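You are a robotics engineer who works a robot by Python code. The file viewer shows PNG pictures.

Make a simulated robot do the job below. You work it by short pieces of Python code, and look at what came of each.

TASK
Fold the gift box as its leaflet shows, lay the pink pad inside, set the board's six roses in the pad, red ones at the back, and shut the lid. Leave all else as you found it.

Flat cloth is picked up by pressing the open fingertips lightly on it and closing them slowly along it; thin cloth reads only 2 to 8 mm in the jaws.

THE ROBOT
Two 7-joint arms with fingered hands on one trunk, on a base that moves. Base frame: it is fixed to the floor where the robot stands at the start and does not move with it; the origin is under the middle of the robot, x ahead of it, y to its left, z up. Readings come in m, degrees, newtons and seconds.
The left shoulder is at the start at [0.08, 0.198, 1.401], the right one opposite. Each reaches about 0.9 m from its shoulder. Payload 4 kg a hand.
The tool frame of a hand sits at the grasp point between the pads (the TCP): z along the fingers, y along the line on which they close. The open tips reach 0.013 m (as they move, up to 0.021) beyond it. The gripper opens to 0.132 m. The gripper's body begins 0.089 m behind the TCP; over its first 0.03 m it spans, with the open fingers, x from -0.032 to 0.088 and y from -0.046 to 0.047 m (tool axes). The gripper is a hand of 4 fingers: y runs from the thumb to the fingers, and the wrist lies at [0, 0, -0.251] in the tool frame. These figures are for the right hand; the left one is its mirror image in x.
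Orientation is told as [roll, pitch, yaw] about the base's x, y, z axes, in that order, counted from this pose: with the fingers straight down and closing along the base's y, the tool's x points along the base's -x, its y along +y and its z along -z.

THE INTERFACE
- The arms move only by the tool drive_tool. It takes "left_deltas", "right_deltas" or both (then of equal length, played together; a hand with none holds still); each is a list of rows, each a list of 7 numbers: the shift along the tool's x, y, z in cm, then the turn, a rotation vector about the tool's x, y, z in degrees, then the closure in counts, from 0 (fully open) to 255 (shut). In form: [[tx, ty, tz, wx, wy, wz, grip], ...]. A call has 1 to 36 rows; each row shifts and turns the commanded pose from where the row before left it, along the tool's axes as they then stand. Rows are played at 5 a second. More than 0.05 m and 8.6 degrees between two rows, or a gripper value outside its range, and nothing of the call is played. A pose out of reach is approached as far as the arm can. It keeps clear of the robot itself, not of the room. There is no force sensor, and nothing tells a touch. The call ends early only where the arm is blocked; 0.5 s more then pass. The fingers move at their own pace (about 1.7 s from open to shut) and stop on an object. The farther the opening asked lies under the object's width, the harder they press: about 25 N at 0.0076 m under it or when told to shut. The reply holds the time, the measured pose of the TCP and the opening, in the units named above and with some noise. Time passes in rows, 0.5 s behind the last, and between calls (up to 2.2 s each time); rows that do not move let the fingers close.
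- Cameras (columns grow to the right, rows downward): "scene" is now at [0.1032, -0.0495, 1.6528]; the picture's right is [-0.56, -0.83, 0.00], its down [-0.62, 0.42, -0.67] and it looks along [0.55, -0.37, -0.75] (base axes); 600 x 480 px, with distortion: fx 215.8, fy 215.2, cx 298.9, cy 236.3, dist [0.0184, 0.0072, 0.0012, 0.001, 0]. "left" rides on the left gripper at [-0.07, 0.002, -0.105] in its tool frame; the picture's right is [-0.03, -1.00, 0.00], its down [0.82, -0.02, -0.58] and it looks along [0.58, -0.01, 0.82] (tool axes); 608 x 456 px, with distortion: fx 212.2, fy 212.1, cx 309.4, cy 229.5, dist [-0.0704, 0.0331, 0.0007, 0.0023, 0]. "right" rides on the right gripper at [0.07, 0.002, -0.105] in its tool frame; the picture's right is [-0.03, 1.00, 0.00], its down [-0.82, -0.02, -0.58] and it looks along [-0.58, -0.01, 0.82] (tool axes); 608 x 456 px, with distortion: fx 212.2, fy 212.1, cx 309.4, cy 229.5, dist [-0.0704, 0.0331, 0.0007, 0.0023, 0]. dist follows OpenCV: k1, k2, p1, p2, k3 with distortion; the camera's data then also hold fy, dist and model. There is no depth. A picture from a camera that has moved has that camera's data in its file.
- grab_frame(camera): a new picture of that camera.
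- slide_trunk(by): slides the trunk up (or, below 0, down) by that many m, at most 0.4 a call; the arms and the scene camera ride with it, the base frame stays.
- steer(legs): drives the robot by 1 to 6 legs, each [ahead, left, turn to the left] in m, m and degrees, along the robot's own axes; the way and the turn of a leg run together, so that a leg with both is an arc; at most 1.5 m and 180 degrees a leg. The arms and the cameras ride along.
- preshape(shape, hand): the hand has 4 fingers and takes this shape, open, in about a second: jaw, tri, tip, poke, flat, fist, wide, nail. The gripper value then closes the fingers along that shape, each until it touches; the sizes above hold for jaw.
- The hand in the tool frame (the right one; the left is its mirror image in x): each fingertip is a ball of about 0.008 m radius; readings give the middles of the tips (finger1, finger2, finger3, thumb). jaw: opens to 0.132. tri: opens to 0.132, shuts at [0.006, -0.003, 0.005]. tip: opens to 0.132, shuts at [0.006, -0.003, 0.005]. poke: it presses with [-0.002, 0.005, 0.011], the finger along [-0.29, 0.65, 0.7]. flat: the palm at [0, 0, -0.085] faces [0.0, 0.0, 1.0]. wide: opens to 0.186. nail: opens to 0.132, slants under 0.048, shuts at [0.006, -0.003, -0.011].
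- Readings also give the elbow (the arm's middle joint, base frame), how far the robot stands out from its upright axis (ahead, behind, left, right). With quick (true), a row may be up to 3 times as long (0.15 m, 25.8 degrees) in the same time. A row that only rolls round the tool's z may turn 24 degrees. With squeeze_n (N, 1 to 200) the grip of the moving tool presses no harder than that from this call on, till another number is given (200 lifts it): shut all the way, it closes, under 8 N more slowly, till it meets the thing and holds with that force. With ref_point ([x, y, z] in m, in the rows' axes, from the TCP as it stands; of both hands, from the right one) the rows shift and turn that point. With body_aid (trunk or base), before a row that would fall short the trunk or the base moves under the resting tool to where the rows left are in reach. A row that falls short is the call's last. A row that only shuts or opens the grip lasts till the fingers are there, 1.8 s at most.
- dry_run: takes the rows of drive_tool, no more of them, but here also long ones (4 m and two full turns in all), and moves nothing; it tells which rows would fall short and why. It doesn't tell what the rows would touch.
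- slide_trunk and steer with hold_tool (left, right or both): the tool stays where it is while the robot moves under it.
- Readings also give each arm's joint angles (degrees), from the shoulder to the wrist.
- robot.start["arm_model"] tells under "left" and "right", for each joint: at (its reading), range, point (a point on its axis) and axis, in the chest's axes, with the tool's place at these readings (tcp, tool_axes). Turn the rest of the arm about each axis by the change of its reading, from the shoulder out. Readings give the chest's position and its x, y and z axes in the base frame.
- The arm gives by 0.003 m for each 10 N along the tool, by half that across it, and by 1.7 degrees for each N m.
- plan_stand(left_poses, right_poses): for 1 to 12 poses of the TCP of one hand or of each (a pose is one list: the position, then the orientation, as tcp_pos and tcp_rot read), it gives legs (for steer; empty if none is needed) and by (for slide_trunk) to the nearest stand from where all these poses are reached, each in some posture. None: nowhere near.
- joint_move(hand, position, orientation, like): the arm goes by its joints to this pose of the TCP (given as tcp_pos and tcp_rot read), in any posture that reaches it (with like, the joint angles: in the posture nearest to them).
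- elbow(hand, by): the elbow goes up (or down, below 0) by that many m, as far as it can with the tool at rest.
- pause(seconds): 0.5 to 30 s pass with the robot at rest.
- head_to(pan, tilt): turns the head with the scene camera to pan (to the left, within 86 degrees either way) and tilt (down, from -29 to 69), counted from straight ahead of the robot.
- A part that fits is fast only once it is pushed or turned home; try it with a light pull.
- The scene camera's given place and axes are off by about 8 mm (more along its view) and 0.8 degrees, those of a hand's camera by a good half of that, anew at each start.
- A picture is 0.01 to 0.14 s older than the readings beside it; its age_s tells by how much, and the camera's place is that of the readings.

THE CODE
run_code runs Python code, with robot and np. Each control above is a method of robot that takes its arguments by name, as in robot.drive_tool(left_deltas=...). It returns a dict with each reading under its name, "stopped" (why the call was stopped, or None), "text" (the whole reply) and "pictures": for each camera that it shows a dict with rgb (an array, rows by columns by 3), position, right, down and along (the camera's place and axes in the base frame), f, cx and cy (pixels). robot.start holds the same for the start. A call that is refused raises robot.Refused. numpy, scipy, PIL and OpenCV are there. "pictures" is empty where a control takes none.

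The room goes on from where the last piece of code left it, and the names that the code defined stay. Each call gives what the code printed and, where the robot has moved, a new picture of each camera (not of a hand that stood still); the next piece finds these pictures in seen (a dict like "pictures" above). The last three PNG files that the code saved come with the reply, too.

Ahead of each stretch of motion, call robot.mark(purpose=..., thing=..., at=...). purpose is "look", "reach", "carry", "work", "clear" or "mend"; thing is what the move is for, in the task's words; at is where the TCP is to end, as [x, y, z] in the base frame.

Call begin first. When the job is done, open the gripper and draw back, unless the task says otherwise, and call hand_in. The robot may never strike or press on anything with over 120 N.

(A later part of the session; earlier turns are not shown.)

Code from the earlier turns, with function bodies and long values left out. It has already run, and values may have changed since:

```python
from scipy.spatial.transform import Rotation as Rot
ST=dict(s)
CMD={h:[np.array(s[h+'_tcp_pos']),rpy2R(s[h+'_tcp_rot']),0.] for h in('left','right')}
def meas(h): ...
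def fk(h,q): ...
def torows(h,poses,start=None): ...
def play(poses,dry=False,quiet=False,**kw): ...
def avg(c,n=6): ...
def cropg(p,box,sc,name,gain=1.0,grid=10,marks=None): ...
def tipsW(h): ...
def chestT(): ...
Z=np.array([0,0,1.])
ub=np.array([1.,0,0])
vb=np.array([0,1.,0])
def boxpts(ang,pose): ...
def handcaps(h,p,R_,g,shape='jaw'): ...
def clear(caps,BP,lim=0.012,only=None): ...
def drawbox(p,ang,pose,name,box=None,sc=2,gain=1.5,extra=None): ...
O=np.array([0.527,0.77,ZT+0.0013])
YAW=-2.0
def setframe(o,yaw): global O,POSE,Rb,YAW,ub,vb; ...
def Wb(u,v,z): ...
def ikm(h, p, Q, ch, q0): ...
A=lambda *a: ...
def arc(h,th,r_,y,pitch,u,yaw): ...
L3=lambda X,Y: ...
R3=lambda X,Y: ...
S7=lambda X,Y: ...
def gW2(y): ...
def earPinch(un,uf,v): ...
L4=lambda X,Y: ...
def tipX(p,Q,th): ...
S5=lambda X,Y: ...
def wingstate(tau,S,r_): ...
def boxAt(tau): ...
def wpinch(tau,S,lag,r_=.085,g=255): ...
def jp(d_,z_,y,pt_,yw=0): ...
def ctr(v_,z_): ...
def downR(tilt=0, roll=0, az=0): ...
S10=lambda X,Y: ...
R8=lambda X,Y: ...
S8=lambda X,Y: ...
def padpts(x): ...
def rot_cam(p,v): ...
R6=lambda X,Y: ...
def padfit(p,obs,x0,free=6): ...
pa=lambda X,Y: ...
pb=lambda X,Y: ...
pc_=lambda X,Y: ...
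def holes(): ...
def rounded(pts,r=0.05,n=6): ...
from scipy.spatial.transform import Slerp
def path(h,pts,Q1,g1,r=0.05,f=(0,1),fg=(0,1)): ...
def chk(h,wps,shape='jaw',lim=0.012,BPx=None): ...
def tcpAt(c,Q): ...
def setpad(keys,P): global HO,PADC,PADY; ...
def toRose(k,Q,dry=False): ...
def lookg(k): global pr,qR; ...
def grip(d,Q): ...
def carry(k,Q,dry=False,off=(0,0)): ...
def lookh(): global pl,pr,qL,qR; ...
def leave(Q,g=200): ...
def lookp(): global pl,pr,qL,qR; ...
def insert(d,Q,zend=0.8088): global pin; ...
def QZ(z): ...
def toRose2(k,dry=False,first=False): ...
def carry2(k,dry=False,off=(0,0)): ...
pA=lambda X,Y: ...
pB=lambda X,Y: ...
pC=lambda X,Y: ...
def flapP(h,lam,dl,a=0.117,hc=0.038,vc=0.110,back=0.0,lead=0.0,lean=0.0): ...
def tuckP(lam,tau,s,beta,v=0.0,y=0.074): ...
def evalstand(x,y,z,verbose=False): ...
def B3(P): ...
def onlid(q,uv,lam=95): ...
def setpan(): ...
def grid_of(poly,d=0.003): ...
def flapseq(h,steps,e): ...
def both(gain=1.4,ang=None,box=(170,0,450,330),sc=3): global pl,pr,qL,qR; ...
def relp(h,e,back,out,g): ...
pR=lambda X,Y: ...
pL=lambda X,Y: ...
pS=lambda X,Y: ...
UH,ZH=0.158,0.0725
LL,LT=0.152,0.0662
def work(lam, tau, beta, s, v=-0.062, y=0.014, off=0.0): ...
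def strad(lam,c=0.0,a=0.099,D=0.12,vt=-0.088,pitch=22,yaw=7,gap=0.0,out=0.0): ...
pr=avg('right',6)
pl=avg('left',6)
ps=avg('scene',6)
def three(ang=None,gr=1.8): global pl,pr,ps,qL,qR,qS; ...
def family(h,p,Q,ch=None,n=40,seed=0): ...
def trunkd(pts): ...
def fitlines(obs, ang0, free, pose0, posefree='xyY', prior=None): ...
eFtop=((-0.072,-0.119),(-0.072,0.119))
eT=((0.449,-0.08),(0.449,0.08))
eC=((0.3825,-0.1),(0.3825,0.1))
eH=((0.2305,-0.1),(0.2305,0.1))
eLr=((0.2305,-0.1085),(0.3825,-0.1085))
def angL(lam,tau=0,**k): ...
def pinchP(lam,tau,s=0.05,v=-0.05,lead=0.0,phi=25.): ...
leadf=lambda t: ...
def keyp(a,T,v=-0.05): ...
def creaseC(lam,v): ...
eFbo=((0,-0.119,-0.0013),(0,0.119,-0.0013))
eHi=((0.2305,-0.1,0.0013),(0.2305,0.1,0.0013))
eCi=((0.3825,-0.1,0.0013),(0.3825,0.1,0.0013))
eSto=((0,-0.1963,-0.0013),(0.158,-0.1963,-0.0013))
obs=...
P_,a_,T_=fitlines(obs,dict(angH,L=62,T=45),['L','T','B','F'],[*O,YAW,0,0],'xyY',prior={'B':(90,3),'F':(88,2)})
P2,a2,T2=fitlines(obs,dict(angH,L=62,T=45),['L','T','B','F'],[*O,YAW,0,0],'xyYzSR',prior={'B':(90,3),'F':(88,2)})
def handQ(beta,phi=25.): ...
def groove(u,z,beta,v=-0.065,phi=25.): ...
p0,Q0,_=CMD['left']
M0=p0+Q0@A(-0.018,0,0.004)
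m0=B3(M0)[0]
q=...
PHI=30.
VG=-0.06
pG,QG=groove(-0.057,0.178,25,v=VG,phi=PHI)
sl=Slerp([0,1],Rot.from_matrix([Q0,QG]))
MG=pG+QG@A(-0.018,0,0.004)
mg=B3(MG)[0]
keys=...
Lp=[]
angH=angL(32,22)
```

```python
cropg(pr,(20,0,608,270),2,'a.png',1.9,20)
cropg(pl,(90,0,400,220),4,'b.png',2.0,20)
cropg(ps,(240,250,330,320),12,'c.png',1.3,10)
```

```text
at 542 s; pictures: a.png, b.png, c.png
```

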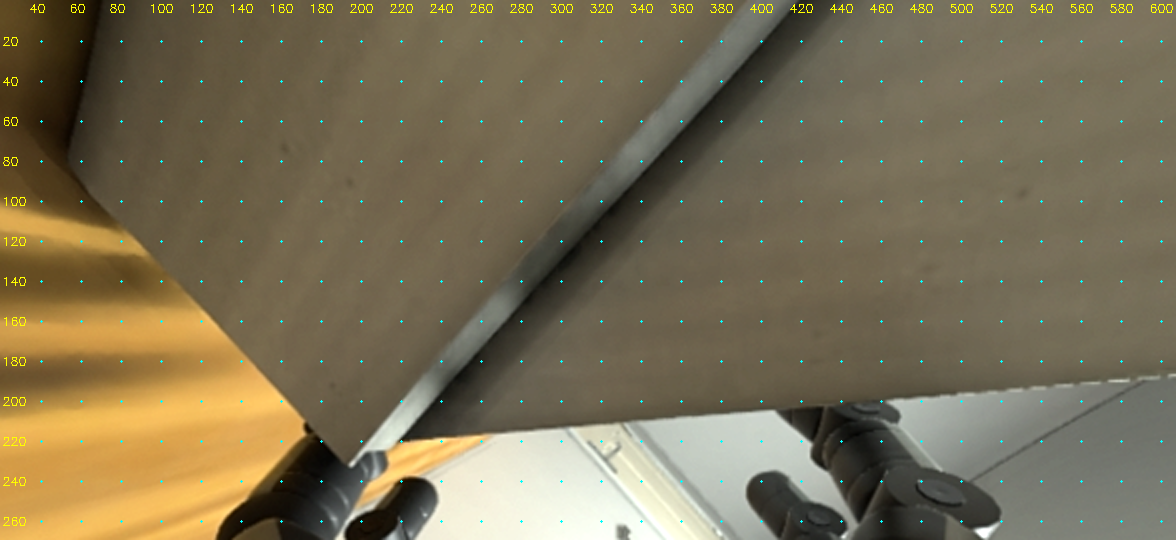

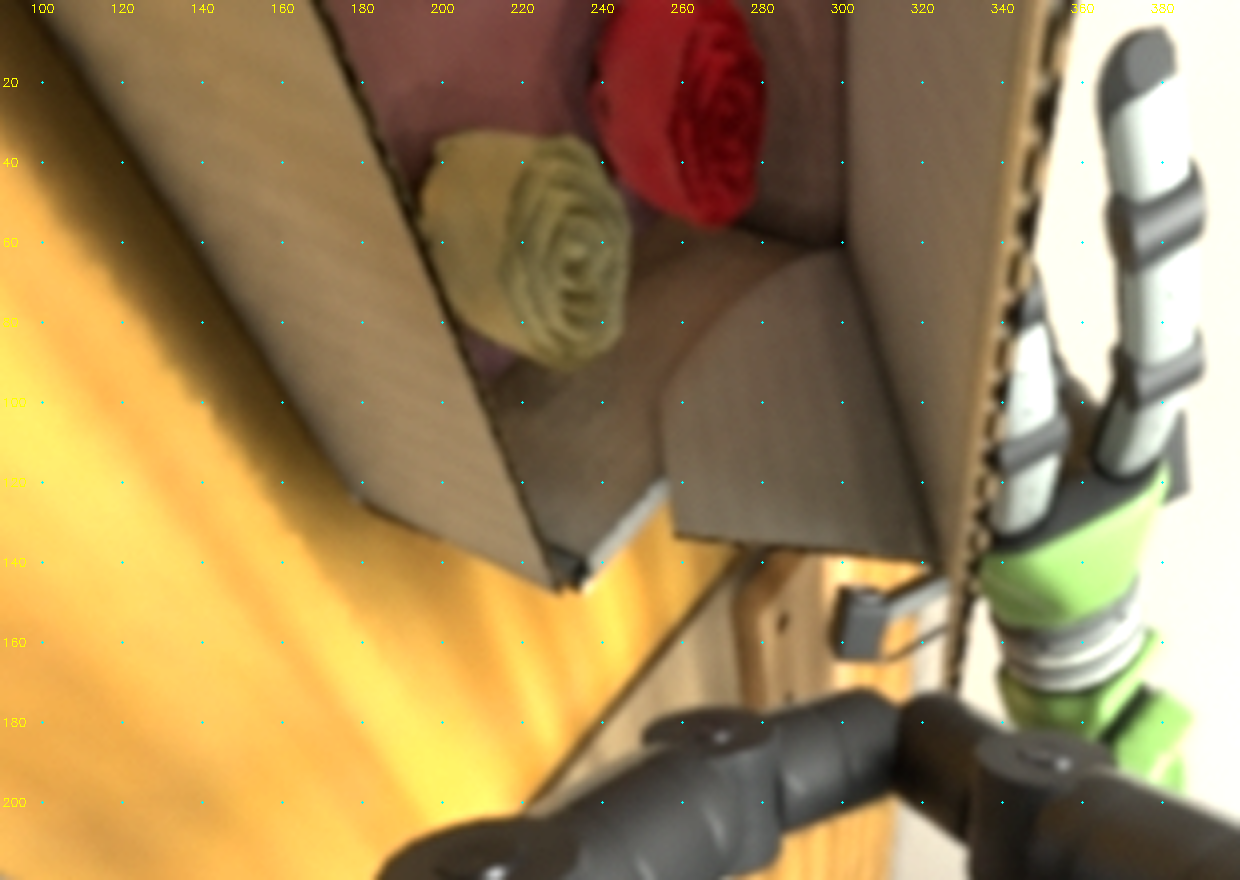

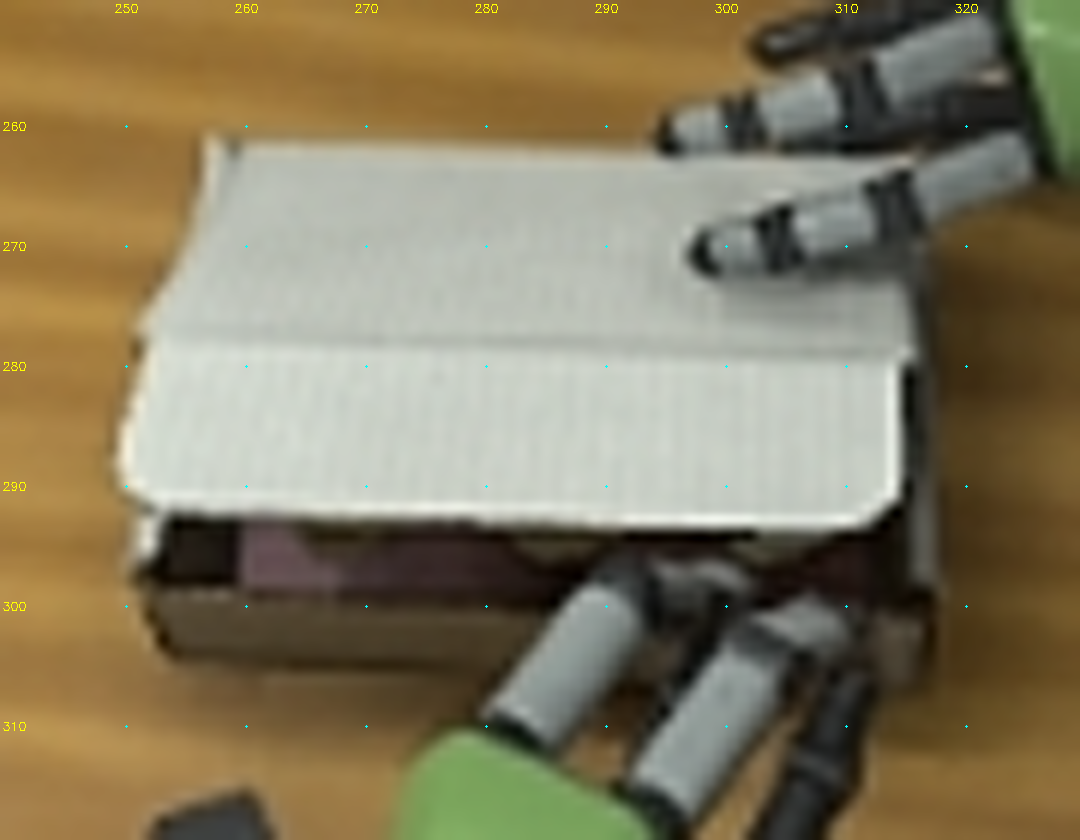

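```python
obs=[(pr,'Sr',((0.158,-0.122,-0.0013),),[(53,81)]),(pr,'Sr',((0.158,-0.1963,-0.0013),),[(195,233)]),(pr,'Sr',eSto,[(388,0),(265,145)]),
     (pr,'L',eLr,[(225,218.5),(400,204),(600,187)]),
     (pl,'F',eFtop,[(170,3),(192,50),(212,100),(227,140)]),(pl,'F',eFbo,[(100,3),(140,62),(178,122)]),(pl,'T',eT,[(354,5),(343,70),(332,140)]),
     (pl,'F',((-0.072,-0.119),),[(229,147)]),
     (pl,'L',eHi,[(301,3),(301.5,58)]),(pl,'L',eCi,[(344,5),(334,90)]),
     (ps,'L',eC,[(256,277.5),(310,279)]),(ps,'L',eH,[(262,261.7),(292,262.6)]),(ps,'T',eT,[(257,292.2),(308,293.6)]),(ps,'F',((-0.072,0.119),),[(250.5,297.5)])]
P_,a_,T_=fitlines(obs,dict(angH,L=55,T=18),['L','T','B','F'],[*O,YAW,0,0],'xyY',prior={'B':(90,3),'F':(88,2)})
setframe(P_[:3],P_[3]); keyp(a_,T_,-0.06); print(B3(tipsW('left')),B3(tipsW('right')))
drawbox(pr,a_,T_,'a.png',None,2,1.8); drawbox(pl,a_,T_,'b.png',(90,0,400,220),4,2.0)
```

```text
pose [0.6723 0.6119 0.7615 1.8329 0.     0.    ] {'L': 55.4, 'T': 17.5, 'B': 89.1, 'F': 87.0} lam 35.5 
res [[-0.6, 1.7], [-0.9, -2.2], [1.2, 0.3], [-0.5, 0.9, 1.2], [-0.1, 1.0, 0.5, -0.6], [2.2, 2.2, 2.0], [0.6, -0.1, -0.7], [1.4, -0.5], [-1.7, -1.7], [-2.7, -2.1], [0.1, -0.3], [-0.3, -0.6], [0.2, -0.2], [0.3, 1.1]]
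H [[ 0.1592 -0.06    0.0725]] C [[ 0.0354 -0.06    0.1608]] E [[-0.0278 -0.06    0.1813]] Ftop [[-0.0038 -0.06    0.0719]]
[[-0.0527 -0.0573  0.1772]
 [-0.0694 -0.0886  0.1828]
 [-0.0662 -0.089   0.1918]
 [-0.0489 -0.0583  0.1856]] [[ 0.0807 -0.0542  0.1369]
 [ 0.1059 -0.0441  0.1596]
 [ 0.1946 -0.0699  0.0799]
 [ 0.1688 -0.0816  0.0551]]
at 542 s; pictures: a.png, b.png
```

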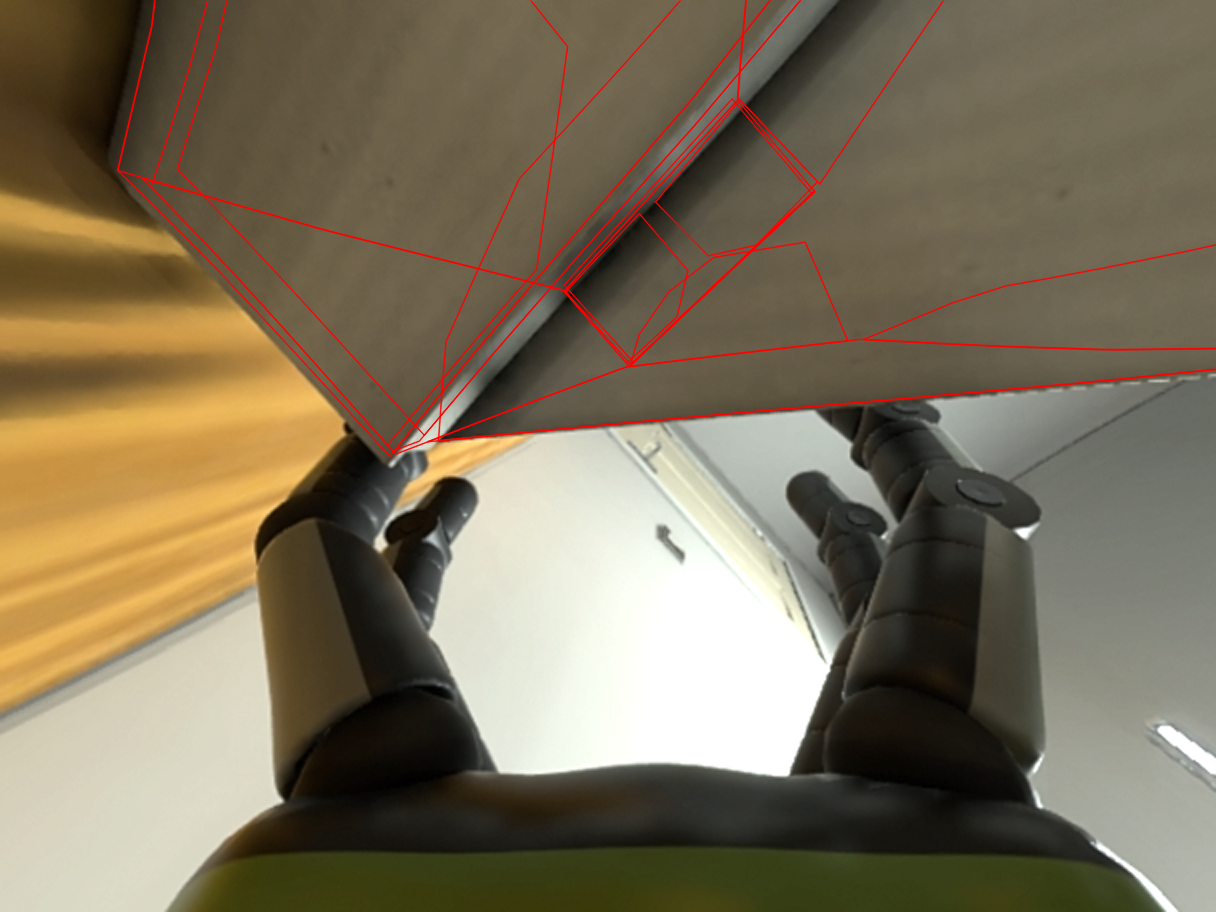

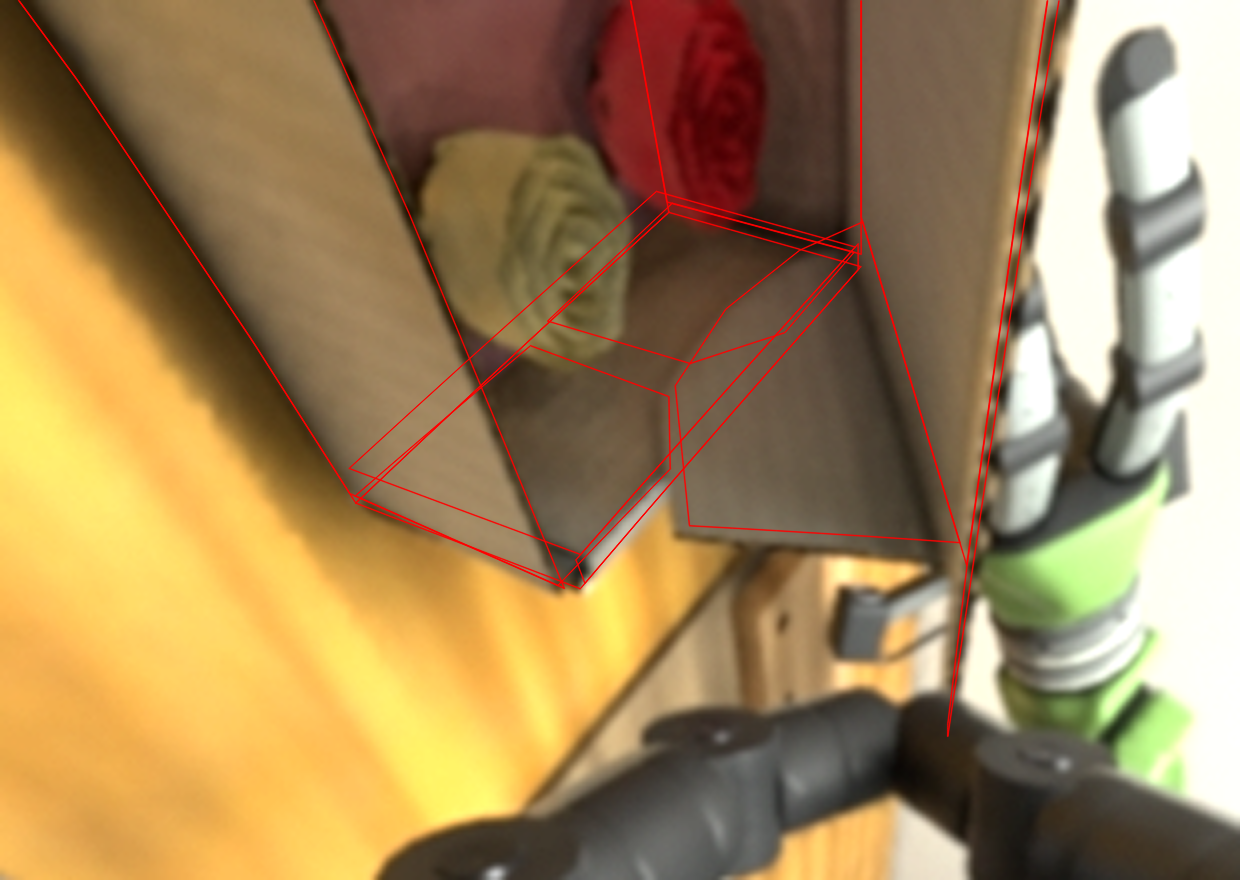

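```python
angH.update(B=89.1,F=87); UH=0.1592
def pushP(lam,tau,beta,dl=0.0,slide=0.0,v=VG,back=0.0):
    l=np.radians(lam); C=Wb(UH+dl,v,ZH)+LL*(-np.cos(l)*ub+np.sin(l)*Z); t=np.radians(lam-tau); d=-np.cos(t)*ub+np.sin(t)*Z; m=np.sin(t)*ub+np.cos(t)*Z
    Q,z0=handQ(beta,PHI); rel_=beta-(lam-tau); up=np.sin(np.radians(beta))*ub+np.cos(np.radians(beta))*Z
    if rel_<=35: M=C+LT*d-0.0068*z0
    else:
        s=LT+0.0029-0.008*np.radians(rel_-35)-slide; mm=min(0.009,0.0078+(rel_-35)*0.00006); M=C+s*d+mm*m-0.0047*up
    M=M-back*z0
    return M-Q@A(-0.018,-0.0012,0.0048),Q
sched=[(35.5,17.5,25,0,0,0.009),(35.5,17.5,25,0,0,0.003),(35.2,18,25,0.001,0,0),(34.3,20,25,0.003,0,0),(33.5,25,25,0.005,0,0),(33,32,25,0.006,0,0),(32.7,40,25,0.006,0,0),(32.5,48,25,0.006,0,0),(32.5,56,25,0.006,0,0),(32.5,64,25,0.006,0,0),
       (32.5,72,27,0.006,0.0005,0),(32.5,79,30,0.006,0.001,0),(32.3,85,34,0.006,0.002,0),(32,90,38,0.006,0.003,0),(32,94,41,0.006,0.004,0),(32,96,43,0.006,0.0045,0)]
Lp=[]; q=np.array(ST['left_joint angles'])
for lam,tau,be,dl,sd,bk in sched:
    p,Q=pushP(lam,tau,be,dl,sd,back=bk); Lp.append((p,Q,255)); q,e=ikm('left',p,Q,chestT(),q)
    PO=POSE.copy(); PO[:3,3]+=dl*ub; cl=[c for c in handcaps('left',p,Q,255,'wide')]
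    print(tau,B3(p+Q@A(-0.018,-0.0012,0.0048)),q.round(),trunkd(fk('left',q)[2]).round(3),clear(cl,boxpts(angL(lam,tau),PO),0.02,only=['F','Sr']),clear([c for c in cl if c[0] not in('-t3','-f3')],boxpts(angL(lam,tau),PO),0.02,only=['T','L']))
print(np.array(torows('left',Lp)).round(1)); play({'left':Lp},dry=True)
```

```text
17.5 [[-0.0418 -0.06    0.1879]] [ -38.  -46.   15.  127.   -2.  -33. -148.] 0.081 {} {}
17.5 [[-0.0364 -0.06    0.1854]] [ -37.  -45.   15.  126.    1.  -33. -151.] 0.082 {} {'T': (19.5, '+t3')}
18 [[-0.0334 -0.06    0.1826]] [ -36.  -45.   15.  126.    2.  -32. -152.] 0.083 {} {'T': (16.7, '+t3')}
20 [[-0.0337 -0.06    0.1774]] [ -36.  -44.   14.  125.    2.  -31. -152.] 0.083 {} {'T': (16.7, '+t3')}
25 [[-0.0342 -0.06    0.1691]] [ -36.  -43.   13.  124.    1.  -30. -152.] 0.083 {} {'T': (16.7, '+t3')}
32 [[-0.0346 -0.06    0.1593]] [ -36.  -42.   12.  123.   -0.  -28. -152.] 0.083 {} {'T': (16.7, '+t3')}
40 [[-0.0345 -0.06    0.1491]] [ -36.  -41.   10.  122.   -1.  -26. -152.] 0.083 {} {'T': (16.8, '+t3')}
48 [[-0.033  -0.06    0.1395]] [ -36.  -41.   10.  120.   -1.  -24. -153.] 0.083 {} {'T': (16.9, '+t3')}
56 [[-0.0301 -0.06    0.131 ]] [ -35.  -41.   11.  118.   -1.  -23. -154.] 0.083 {} {'T': (17.2, '+t3')}
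64 [[-0.026 -0.06   0.123]] [ -35.  -34.   -0.  122.    2.  -23. -157.] 0.084 {} {'T': (17.6, '+t3')}
72 [[-0.0204 -0.06    0.1161]] [ -33.  -32.   -1.  122.    9.  -25. -162.] 0.086 {} {'T': (17.1, '-t2')}
79 [[-0.0148 -0.06    0.1111]] [ -30.  -30.   -1.  122.   16.  -31. -165.] 0.088 {} {'T': (15.3, '-t2')}
85 [[-0.0094 -0.06    0.1076]] [ -28.  -29.   -1.  123.   22.  -38. -165.] 0.089 {} {'T': (12.7, '-t2')}
90 [[-0.0047 -0.06    0.1053]] [ -26.  -27.   -0.  123.   26.  -46. -163.] 0.091 {'F': (19.6, '-f3')} {'T': (10.1, '-t2')}
94 [[-0.0008 -0.06    0.1046]] [ -25.  -25.    1.  123.   29.  -52. -161.] 0.091 {'F': (17.9, '-f3')} {'T': (7.9, '-t2')}
96 [[ 0.0011 -0.06    0.1045]] [ -24.  -25.    1.  123.   31.  -56. -160.] 0.091 {'F': (17.5, '-f3')} {'T': (6.5, '-t2')}
[[ -0.   -0.8   0.3   0.1  -0.4  -0.2 255. ]
 [ -0.3   0.    0.5   0.    0.    0.  255. ]
 [ -0.2   0.1   0.3   0.    0.    0.  255. ]
 [ -0.1   0.5   0.2   0.    0.    0.  255. ]
 [ -0.2   0.8   0.3   0.    0.    0.  255. ]
 [ -0.2   0.9   0.3   0.    0.    0.  255. ]
 [ -0.2   0.9   0.4   0.    0.    0.  255. ]
 [ -0.3   0.8   0.5   0.    0.    0.  255. ]
 [ -0.3   0.6   0.5   0.    0.    0.  255. ]
 [ -0.3   0.6   0.6   0.    0.    0.  255. ]
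 [ -0.4   0.3   0.7  -1.7  -0.   -1.  255. ]
 [ -0.4   0.1   0.6  -2.6   0.   -1.5 255. ]
 [ -0.3  -0.1   0.6  -3.5  -0.   -2.  255. ]
 [ -0.3  -0.2   0.4  -3.5   0.   -2.  255. ]
 [ -0.2  -0.3   0.3  -2.6  -0.   -1.5 255. ]
 [ -0.1  -0.2   0.1  -1.7   0.   -1.  255. ]]
every row is in reach
left fingertips at the last pose, as now bent (base frame): [[0.672, 0.551, 0.863], [0.658, 0.52, 0.874], [0.665, 0.52, 0.881], [0.678, 0.551, 0.869]]
at 542 s; pictures: scene
```

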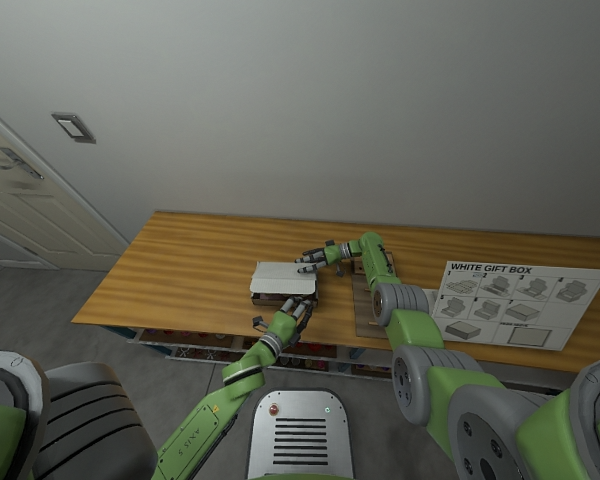

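```python
Lp=[]
for i,(lam,tau,be,dl,sd,bk) in enumerate(sched):
    PHI=float(np.interp(tau,[20,75],[30,22])); Lp.append((*pushP(lam,tau,be,dl,sd,back=bk),255))
robot.mark(purpose='work',thing="lid's tuck flap",at=[float(x) for x in Lp[8][0]])
r=play({'left':Lp[:9]}); print(B3(tipsW('left')),B3(tipsW('right')),ST['right_fingertips'])
POSE0=POSE.copy(); O0=O.copy()
def view(lam,tau,dl=0.0,boxl=(90,0,420,260)):
    global pr,pl,ps
    pr=avg('right',6); pl=avg('left',6); ps=avg('scene',6); PO=POSE.copy(); PO[:3,3]+=dl*ub; a=angL(lam,tau)
    drawbox(pr,a,PO,'a.png',(20,0,608,270),2,1.8); drawbox(pl,a,PO,'b.png',boxl,4,1.8); drawbox(ps,a,PO,'c.png',(240,250,330,320),12,1.3)
view(32.5,56,0.006)
```

```text
left [0.6312 0.5358 0.8961] [-67.2  10.2  69.2] open 0.0 err mm [-2.2 -0.5 -0.3] deg 0.2 q [-45.3, -41.6, 13.4, 116.9, -30.0, -31.6, -119.2]
right [0.816  0.5496 0.8717] [ 59.9 -41.6  26.1] open 0.1071 err mm [ 2.8 -0.3  1.8] deg 0.5 q [5.0, 26.3, 25.5, 19.2, 101.8, -109.0, -121.2]
t 544.1 base [0.2392, 0.5347, 2.3] chest [0.2426, 0.5318, 1.3264]
[[-0.0338 -0.061   0.1277]
 [-0.0477 -0.0932  0.1304]
 [-0.0433 -0.0936  0.1407]
 [-0.032  -0.0595  0.1344]] [[ 0.0846 -0.0542  0.1354]
 [ 0.1087 -0.0435  0.1597]
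 [ 0.1984 -0.0693  0.0811]
 [ 0.1758 -0.0814  0.0552]] [[0.0182, 0.0607, 0.0052], [-0.0176, 0.0612, 0.0048], [-0.0186, -0.0608, 0.0057], [0.0177, -0.0637, 0.0054]]
at 544 s; pictures: scene, left, a.png, b.png, c.png
```

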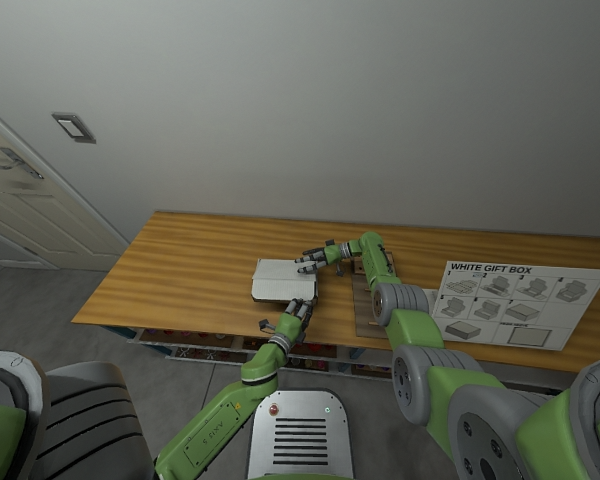

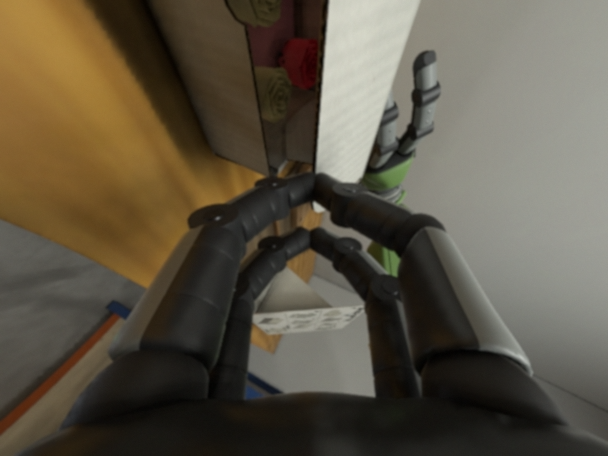

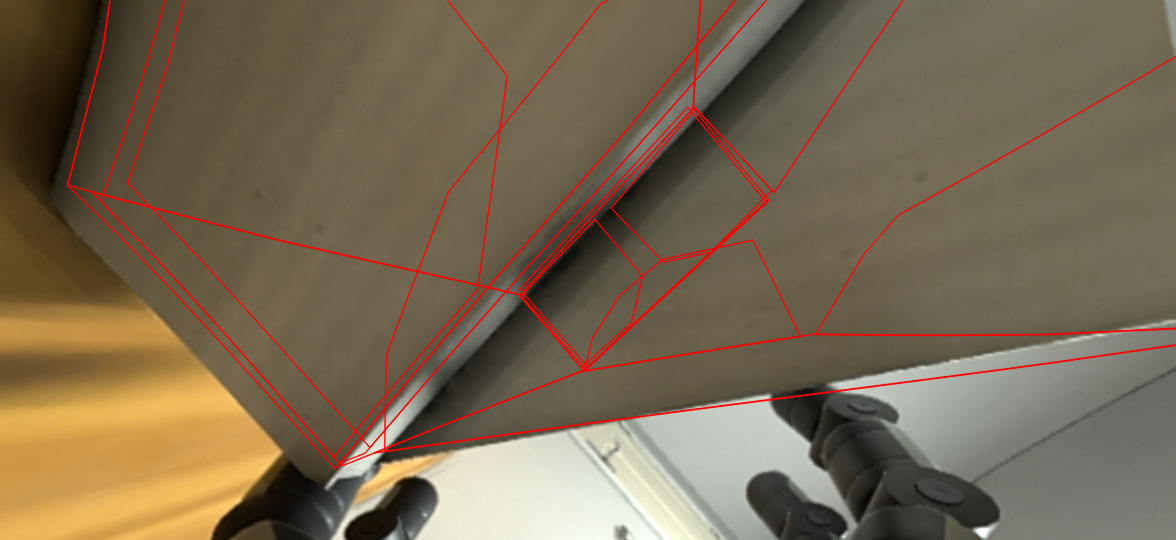

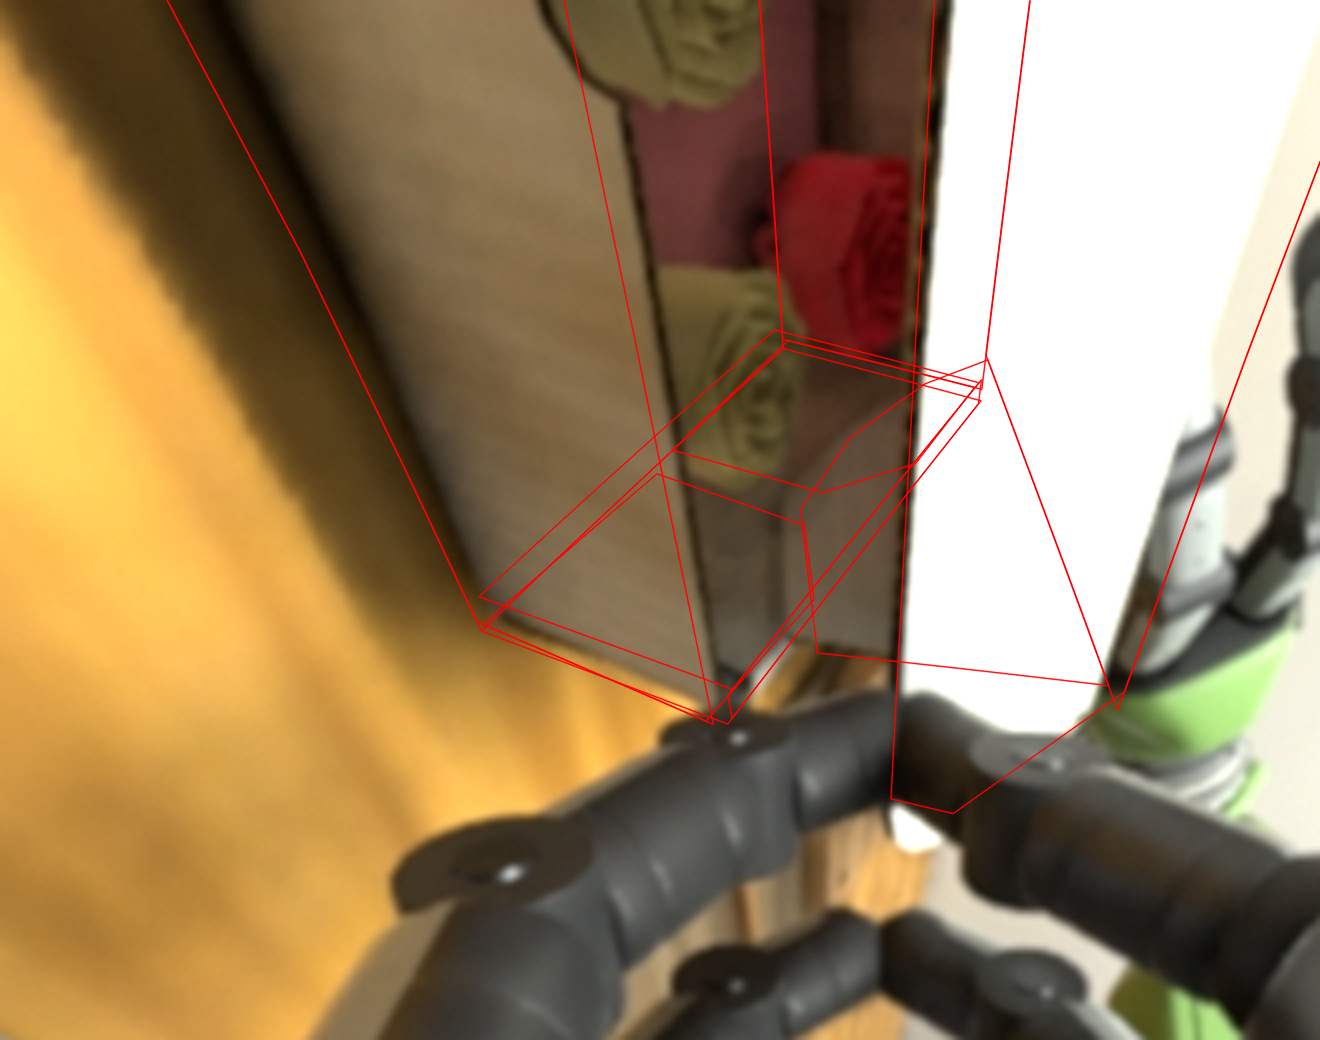

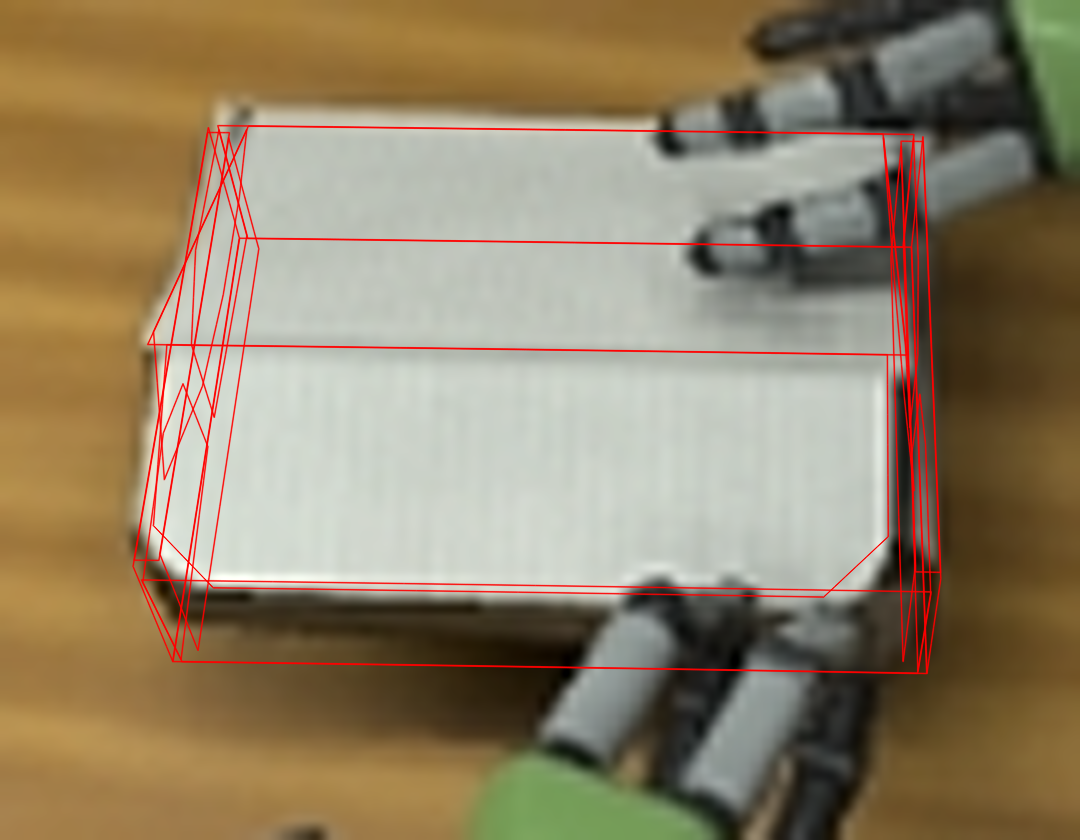

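```python
cropg(pr,(20,0,608,270),2,'a.png',1.9,20)
cropg(pl,(120,0,440,230),4,'b.png',1.25,20)
cropg(ps,(240,250,330,320),12,'c.png',1.3,10)
```

```text
at 544 s; pictures: a.png, b.png, c.png
```

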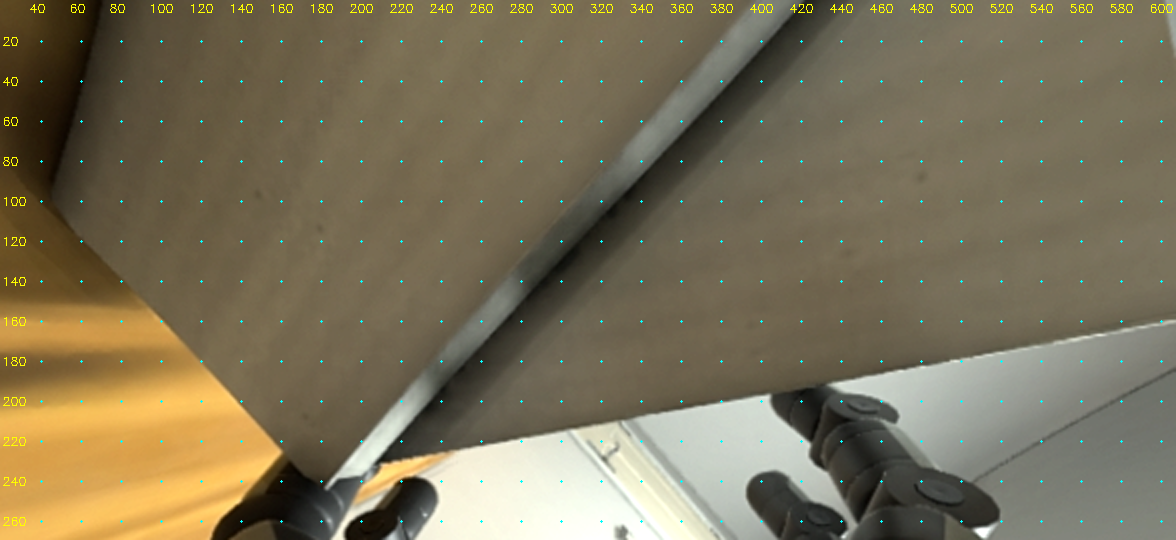

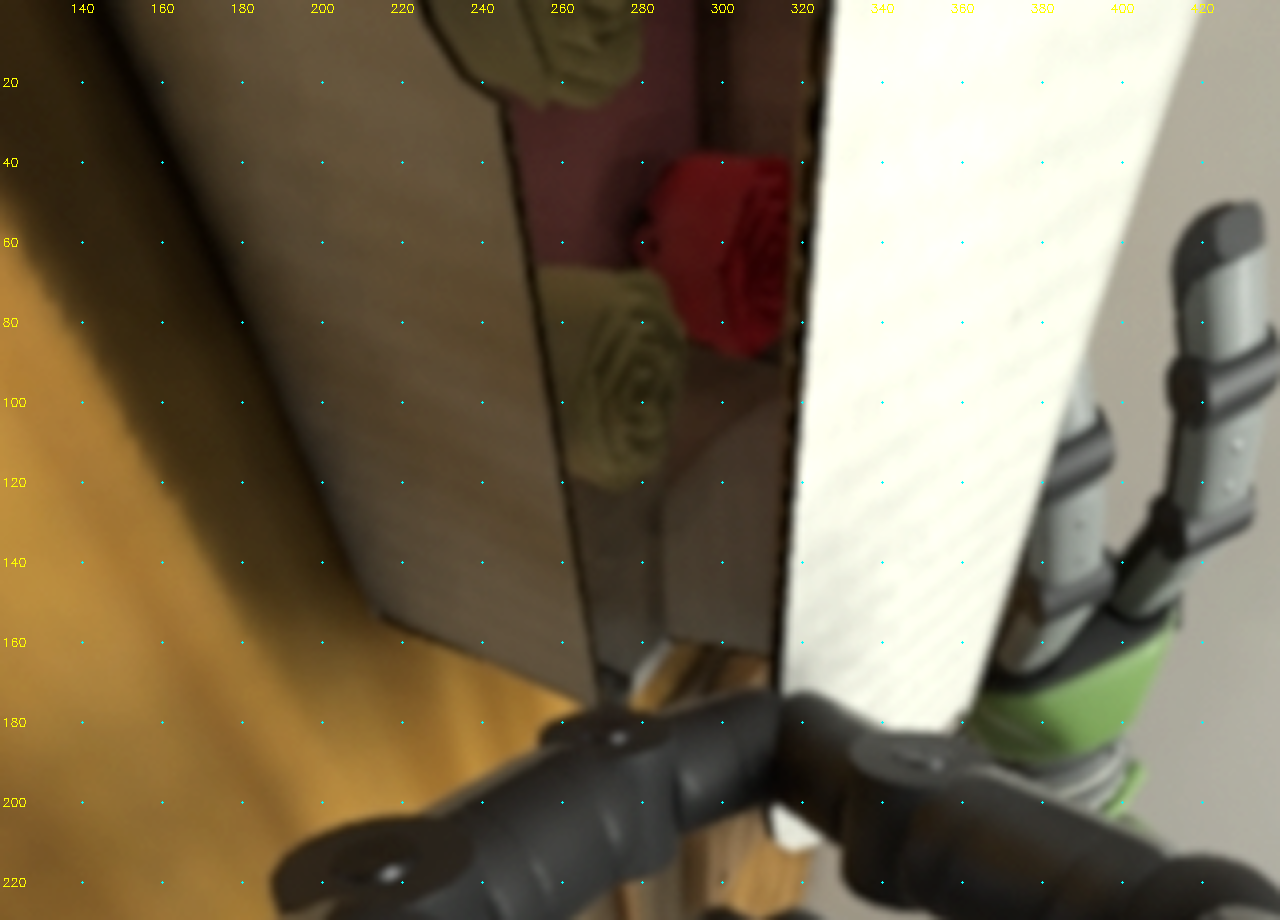

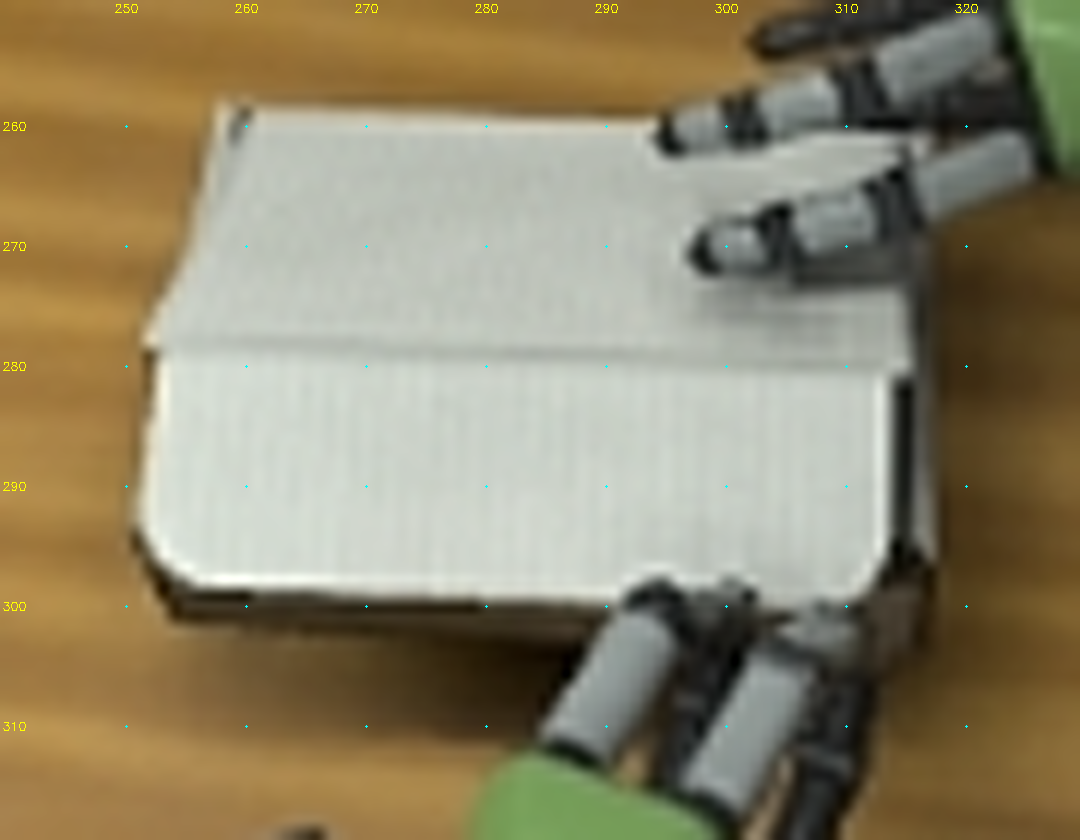

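```python
eCo=((0.3825,-0.1,-0.0013),(0.3825,0.1,-0.0013))
obs=[(pr,'Sr',((0.158,-0.122,-0.0013),),[(45,100)]),(pr,'Sr',((0.158,-0.1963,-0.0013),),[(183,243)]),(pr,'Sr',eSto,[(389,0),(262,150)]),
     (pr,'L',eLr,[(215,230),(380,199),(600,160.5)]),
     (pl,'F',eFtop,[(246,30),(255,80),(264,140)]),(pl,'F',eFbo,[(146,3),(180,75),(212,148)]),(pl,'T',eT,[(324.5,5),(319,80),(314,160)]),
     (pl,'L',eCo,[(418,5),(393,80),(363,172)]),
     (ps,'L',eC,[(256,278),(310,280.2)]),(ps,'L',eH,[(263,258.6),(292,259.7)]),(ps,'T',eT,[(257,298.5),(288,299.4)]),(ps,'L',((0.3825,0.1085),),[(251.8,278)]),(ps,'L',((0.3825,-0.1085),),[(315,280.5)])]
P_,a_,T_=fitlines(obs,dict(angH,L=62,T=45),['L','T','B','F'],[*O,YAW,0,0],'xyY',prior={'B':(89,3),'F':(87.3,1.5)})
P2,a2,T2=fitlines(obs,dict(angH,L=62,T=45),['L','T','B','F'],[*O,YAW,0,0],'xyYzSR',prior={'B':(89,3),'F':(87.3,1.5)})
keyp(a_,T_,-0.06); keyp(a2,T2,-0.06)
```

```text
pose [0.6846 0.6148 0.7615 0.985  0.     0.    ] {'L': 62.8, 'T': 46.6, 'B': 87.8, 'F': 87.6} lam 29.4 
res [[0.1, 0.4], [-1.5, 0.4], [3.1, -0.2], [-0.5, 0.2, 2.0], [0.1, 0.4, -0.5], [2.1, 2.5, 2.7], [0.4, -0.2, -0.2], [-0.6, -0.4, -0.5], [-0.1, -0.5], [-0.3, -0.5], [-0.4, -0.4], [-0.0, -0.1], [-0.4, -0.6]]
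pose [ 0.6852  0.6153  0.7611  0.89    0.1066 -0.1159] {'L': 62.7, 'T': 47.0, 'B': 87.8, 'F': 87.4} lam 29.5 
res [[0.1, 0.7], [-2.0, 0.0], [3.1, -0.6], [-0.2, 0.1, 1.5], [0.0, 0.4, -0.5], [1.8, 2.2, 2.5], [0.4, -0.2, -0.3], [-0.4, -0.3, -0.5], [-0.2, -0.6], [-0.3, -0.6], [-0.5, -0.5], [-0.1, -0.3], [-0.6, -0.8]]
H [[ 0.1722 -0.0599  0.0724]] C [[ 0.0399 -0.058   0.1471]] E [[-0.0237 -0.057   0.1275]] Ftop [[ 0.0085 -0.0575  0.0719]]
H [[ 0.1729 -0.0595  0.0719]] C [[ 0.0408 -0.0571  0.147 ]] E [[-0.0227 -0.0561  0.1272]] Ftop [[ 0.0089 -0.0568  0.0717]]
at 544 s; pictures: none, as the robot has not moved
```

```python
setframe(A(0.685,0.615,0.7615),0.95); angH.update(B=87.8,F=87.5); UH=0.1608
MOFF=A(-0.018,-0.0012,0.0048)
def Mof(p,Q): return p+Q@MOFF
m_now=B3(Mof(*CMD['left'][:2]))[0]; m_mod=B3(Mof(*pushP(29.4,46.8,25)))[0]; print('cmd',m_now,'meas',B3(Mof(*meas('left'))),'model',m_mod)
VG=float(m_now[1]); dM=m_now-m_mod
sched2=[(29.4,50,25,0.000,0),(29.4,56,25,0.0005,0),(29.4,63,26,0.001,0),(29.4,70,28,0.0015,0.0005),(29.4,77,31,0.002,0.001),(29.4,83,34,0.002,0.002),(29.4,87,37,0.002,0.003),(29.4,88.5,38,0.002,0.0035)]
Lp=[]; q=np.array(ST['left_joint angles'])
for i,(lam,tau,be,dl,sd) in enumerate(sched2):
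    PHI=float(np.interp(tau,[47,80],[24.8,22])); p,Q=pushP(lam,tau,be,dl,sd,v=VG); w=float(np.interp(tau,[47,75],[1,0.3])); p=p+w*(dM[0]*ub+dM[2]*Z); Lp.append((p,Q,255))
    q,e=ikm('left',p,Q,chestT(),q); PO=POSE.copy(); PO[:3,3]+=dl*ub; cl=handcaps('left',p,Q,255,'wide')
    print(tau,B3(Mof(p,Q)),q.round(),trunkd(fk('left',q)[2]).round(3),clear(cl,boxpts(angL(lam,tau),PO),0.02,only=['F','Sr']))
print(np.array(torows('left',Lp)).round(1))
```

```text
cmd [-0.0419 -0.0633  0.131 ] meas [[-0.044  -0.0638  0.1307]] model [-0.041  -0.06    0.1304]
50 [[-0.0407 -0.0633  0.1275]] [ -43.  -41.   13.  116.  -25.  -29. -126.] 0.076 {}
56 [[-0.0375 -0.0633  0.1213]] [ -43.  -40.   13.  115.  -27.  -29. -124.] 0.076 {}
63 [[-0.0329 -0.0633  0.1144]] [ -42.  -39.   13.  113.  -25.  -30. -126.] 0.076 {}
70 [[-0.0271 -0.0633  0.1085]] [ -41.  -38.   14.  113.  -19.  -32. -130.] 0.078 {}
77 [[-0.0208 -0.0633  0.1035]] [ -39.  -36.   15.  112.  -11.  -36. -134.] 0.08 {}
83 [[-0.0152 -0.0633  0.1006]] [ -37.  -35.   15.  113.   -4.  -41. -139.] 0.082 {'F': (19.1, '-f3')}
87 [[-0.0113 -0.0633  0.0996]] [ -35.  -34.   16.  113.    3.  -46. -142.] 0.084 {'F': (16.2, '-f3')}
88.5 [[-0.0097 -0.0633  0.0994]] [ -34.  -33.   16.  113.    5.  -48. -142.] 0.084 {'F': (15.3, '-f3')}
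[[ -0.1   0.3   0.2  -0.2   0.6   0.3 255. ]
 [ -0.2   0.4   0.5   0.   -0.5  -0.  255. ]
 [ -0.3   0.4   0.7  -0.9  -0.6  -0.4 255. ]
 [ -0.3   0.2   0.7  -1.8  -0.6  -0.8 255. ]
 [ -0.3   0.1   0.7  -2.8  -0.6  -1.2 255. ]
 [ -0.2  -0.1   0.6  -2.8  -0.3  -1.1 255. ]
 [ -0.1  -0.2   0.4  -2.8  -0.   -1.1 255. ]
 [ -0.1  -0.1   0.1  -0.9  -0.   -0.4 255. ]]
at 544 s; pictures: none, as the robot has not moved
```

```python
robot.mark(purpose='work',thing="lid's tuck flap",at=[float(x) for x in Lp[-1][0]])
r=play({'left':Lp}); print(B3(tipsW('left')),B3(tipsW('right')),ST['right_fingertips'])
view(29.4,88.5,0.002,(120,0,450,260))
```

```text
left [0.6647 0.5365 0.8658] [-54.1  13.3  73.6] open 0.0 err mm [-2.3  0.  -1. ] deg 0.3 q [-35.3, -37.1, 21.7, 110.1, 3.3, -46.4, -141.1]
right [0.8157 0.5499 0.8721] [ 60.1 -41.5  26.1] open 0.1058 err mm [2.5 0.  2.2] deg 0.3 q [5.0, 25.9, 25.7, 19.3, 101.8, -108.9, -121.1]
t 546.3 base [0.2392, 0.5347, 2.3] chest [0.2434, 0.5317, 1.3264]
[[-0.015  -0.0638  0.094 ]
 [-0.0257 -0.097   0.1008]
 [-0.02   -0.0969  0.1088]
 [-0.0111 -0.0629  0.1015]] [[ 0.0725 -0.0557  0.136 ]
 [ 0.0964 -0.0445  0.1602]
 [ 0.1863 -0.0687  0.0813]
 [ 0.1599 -0.0813  0.0569]] [[0.0182, 0.0607, 0.0052], [-0.0176, 0.0612, 0.0048], [-0.0186, -0.0608, 0.0057], [0.0195, -0.06, 0.005]]
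at 546 s; pictures: scene, left, a.png, b.png, c.png
```

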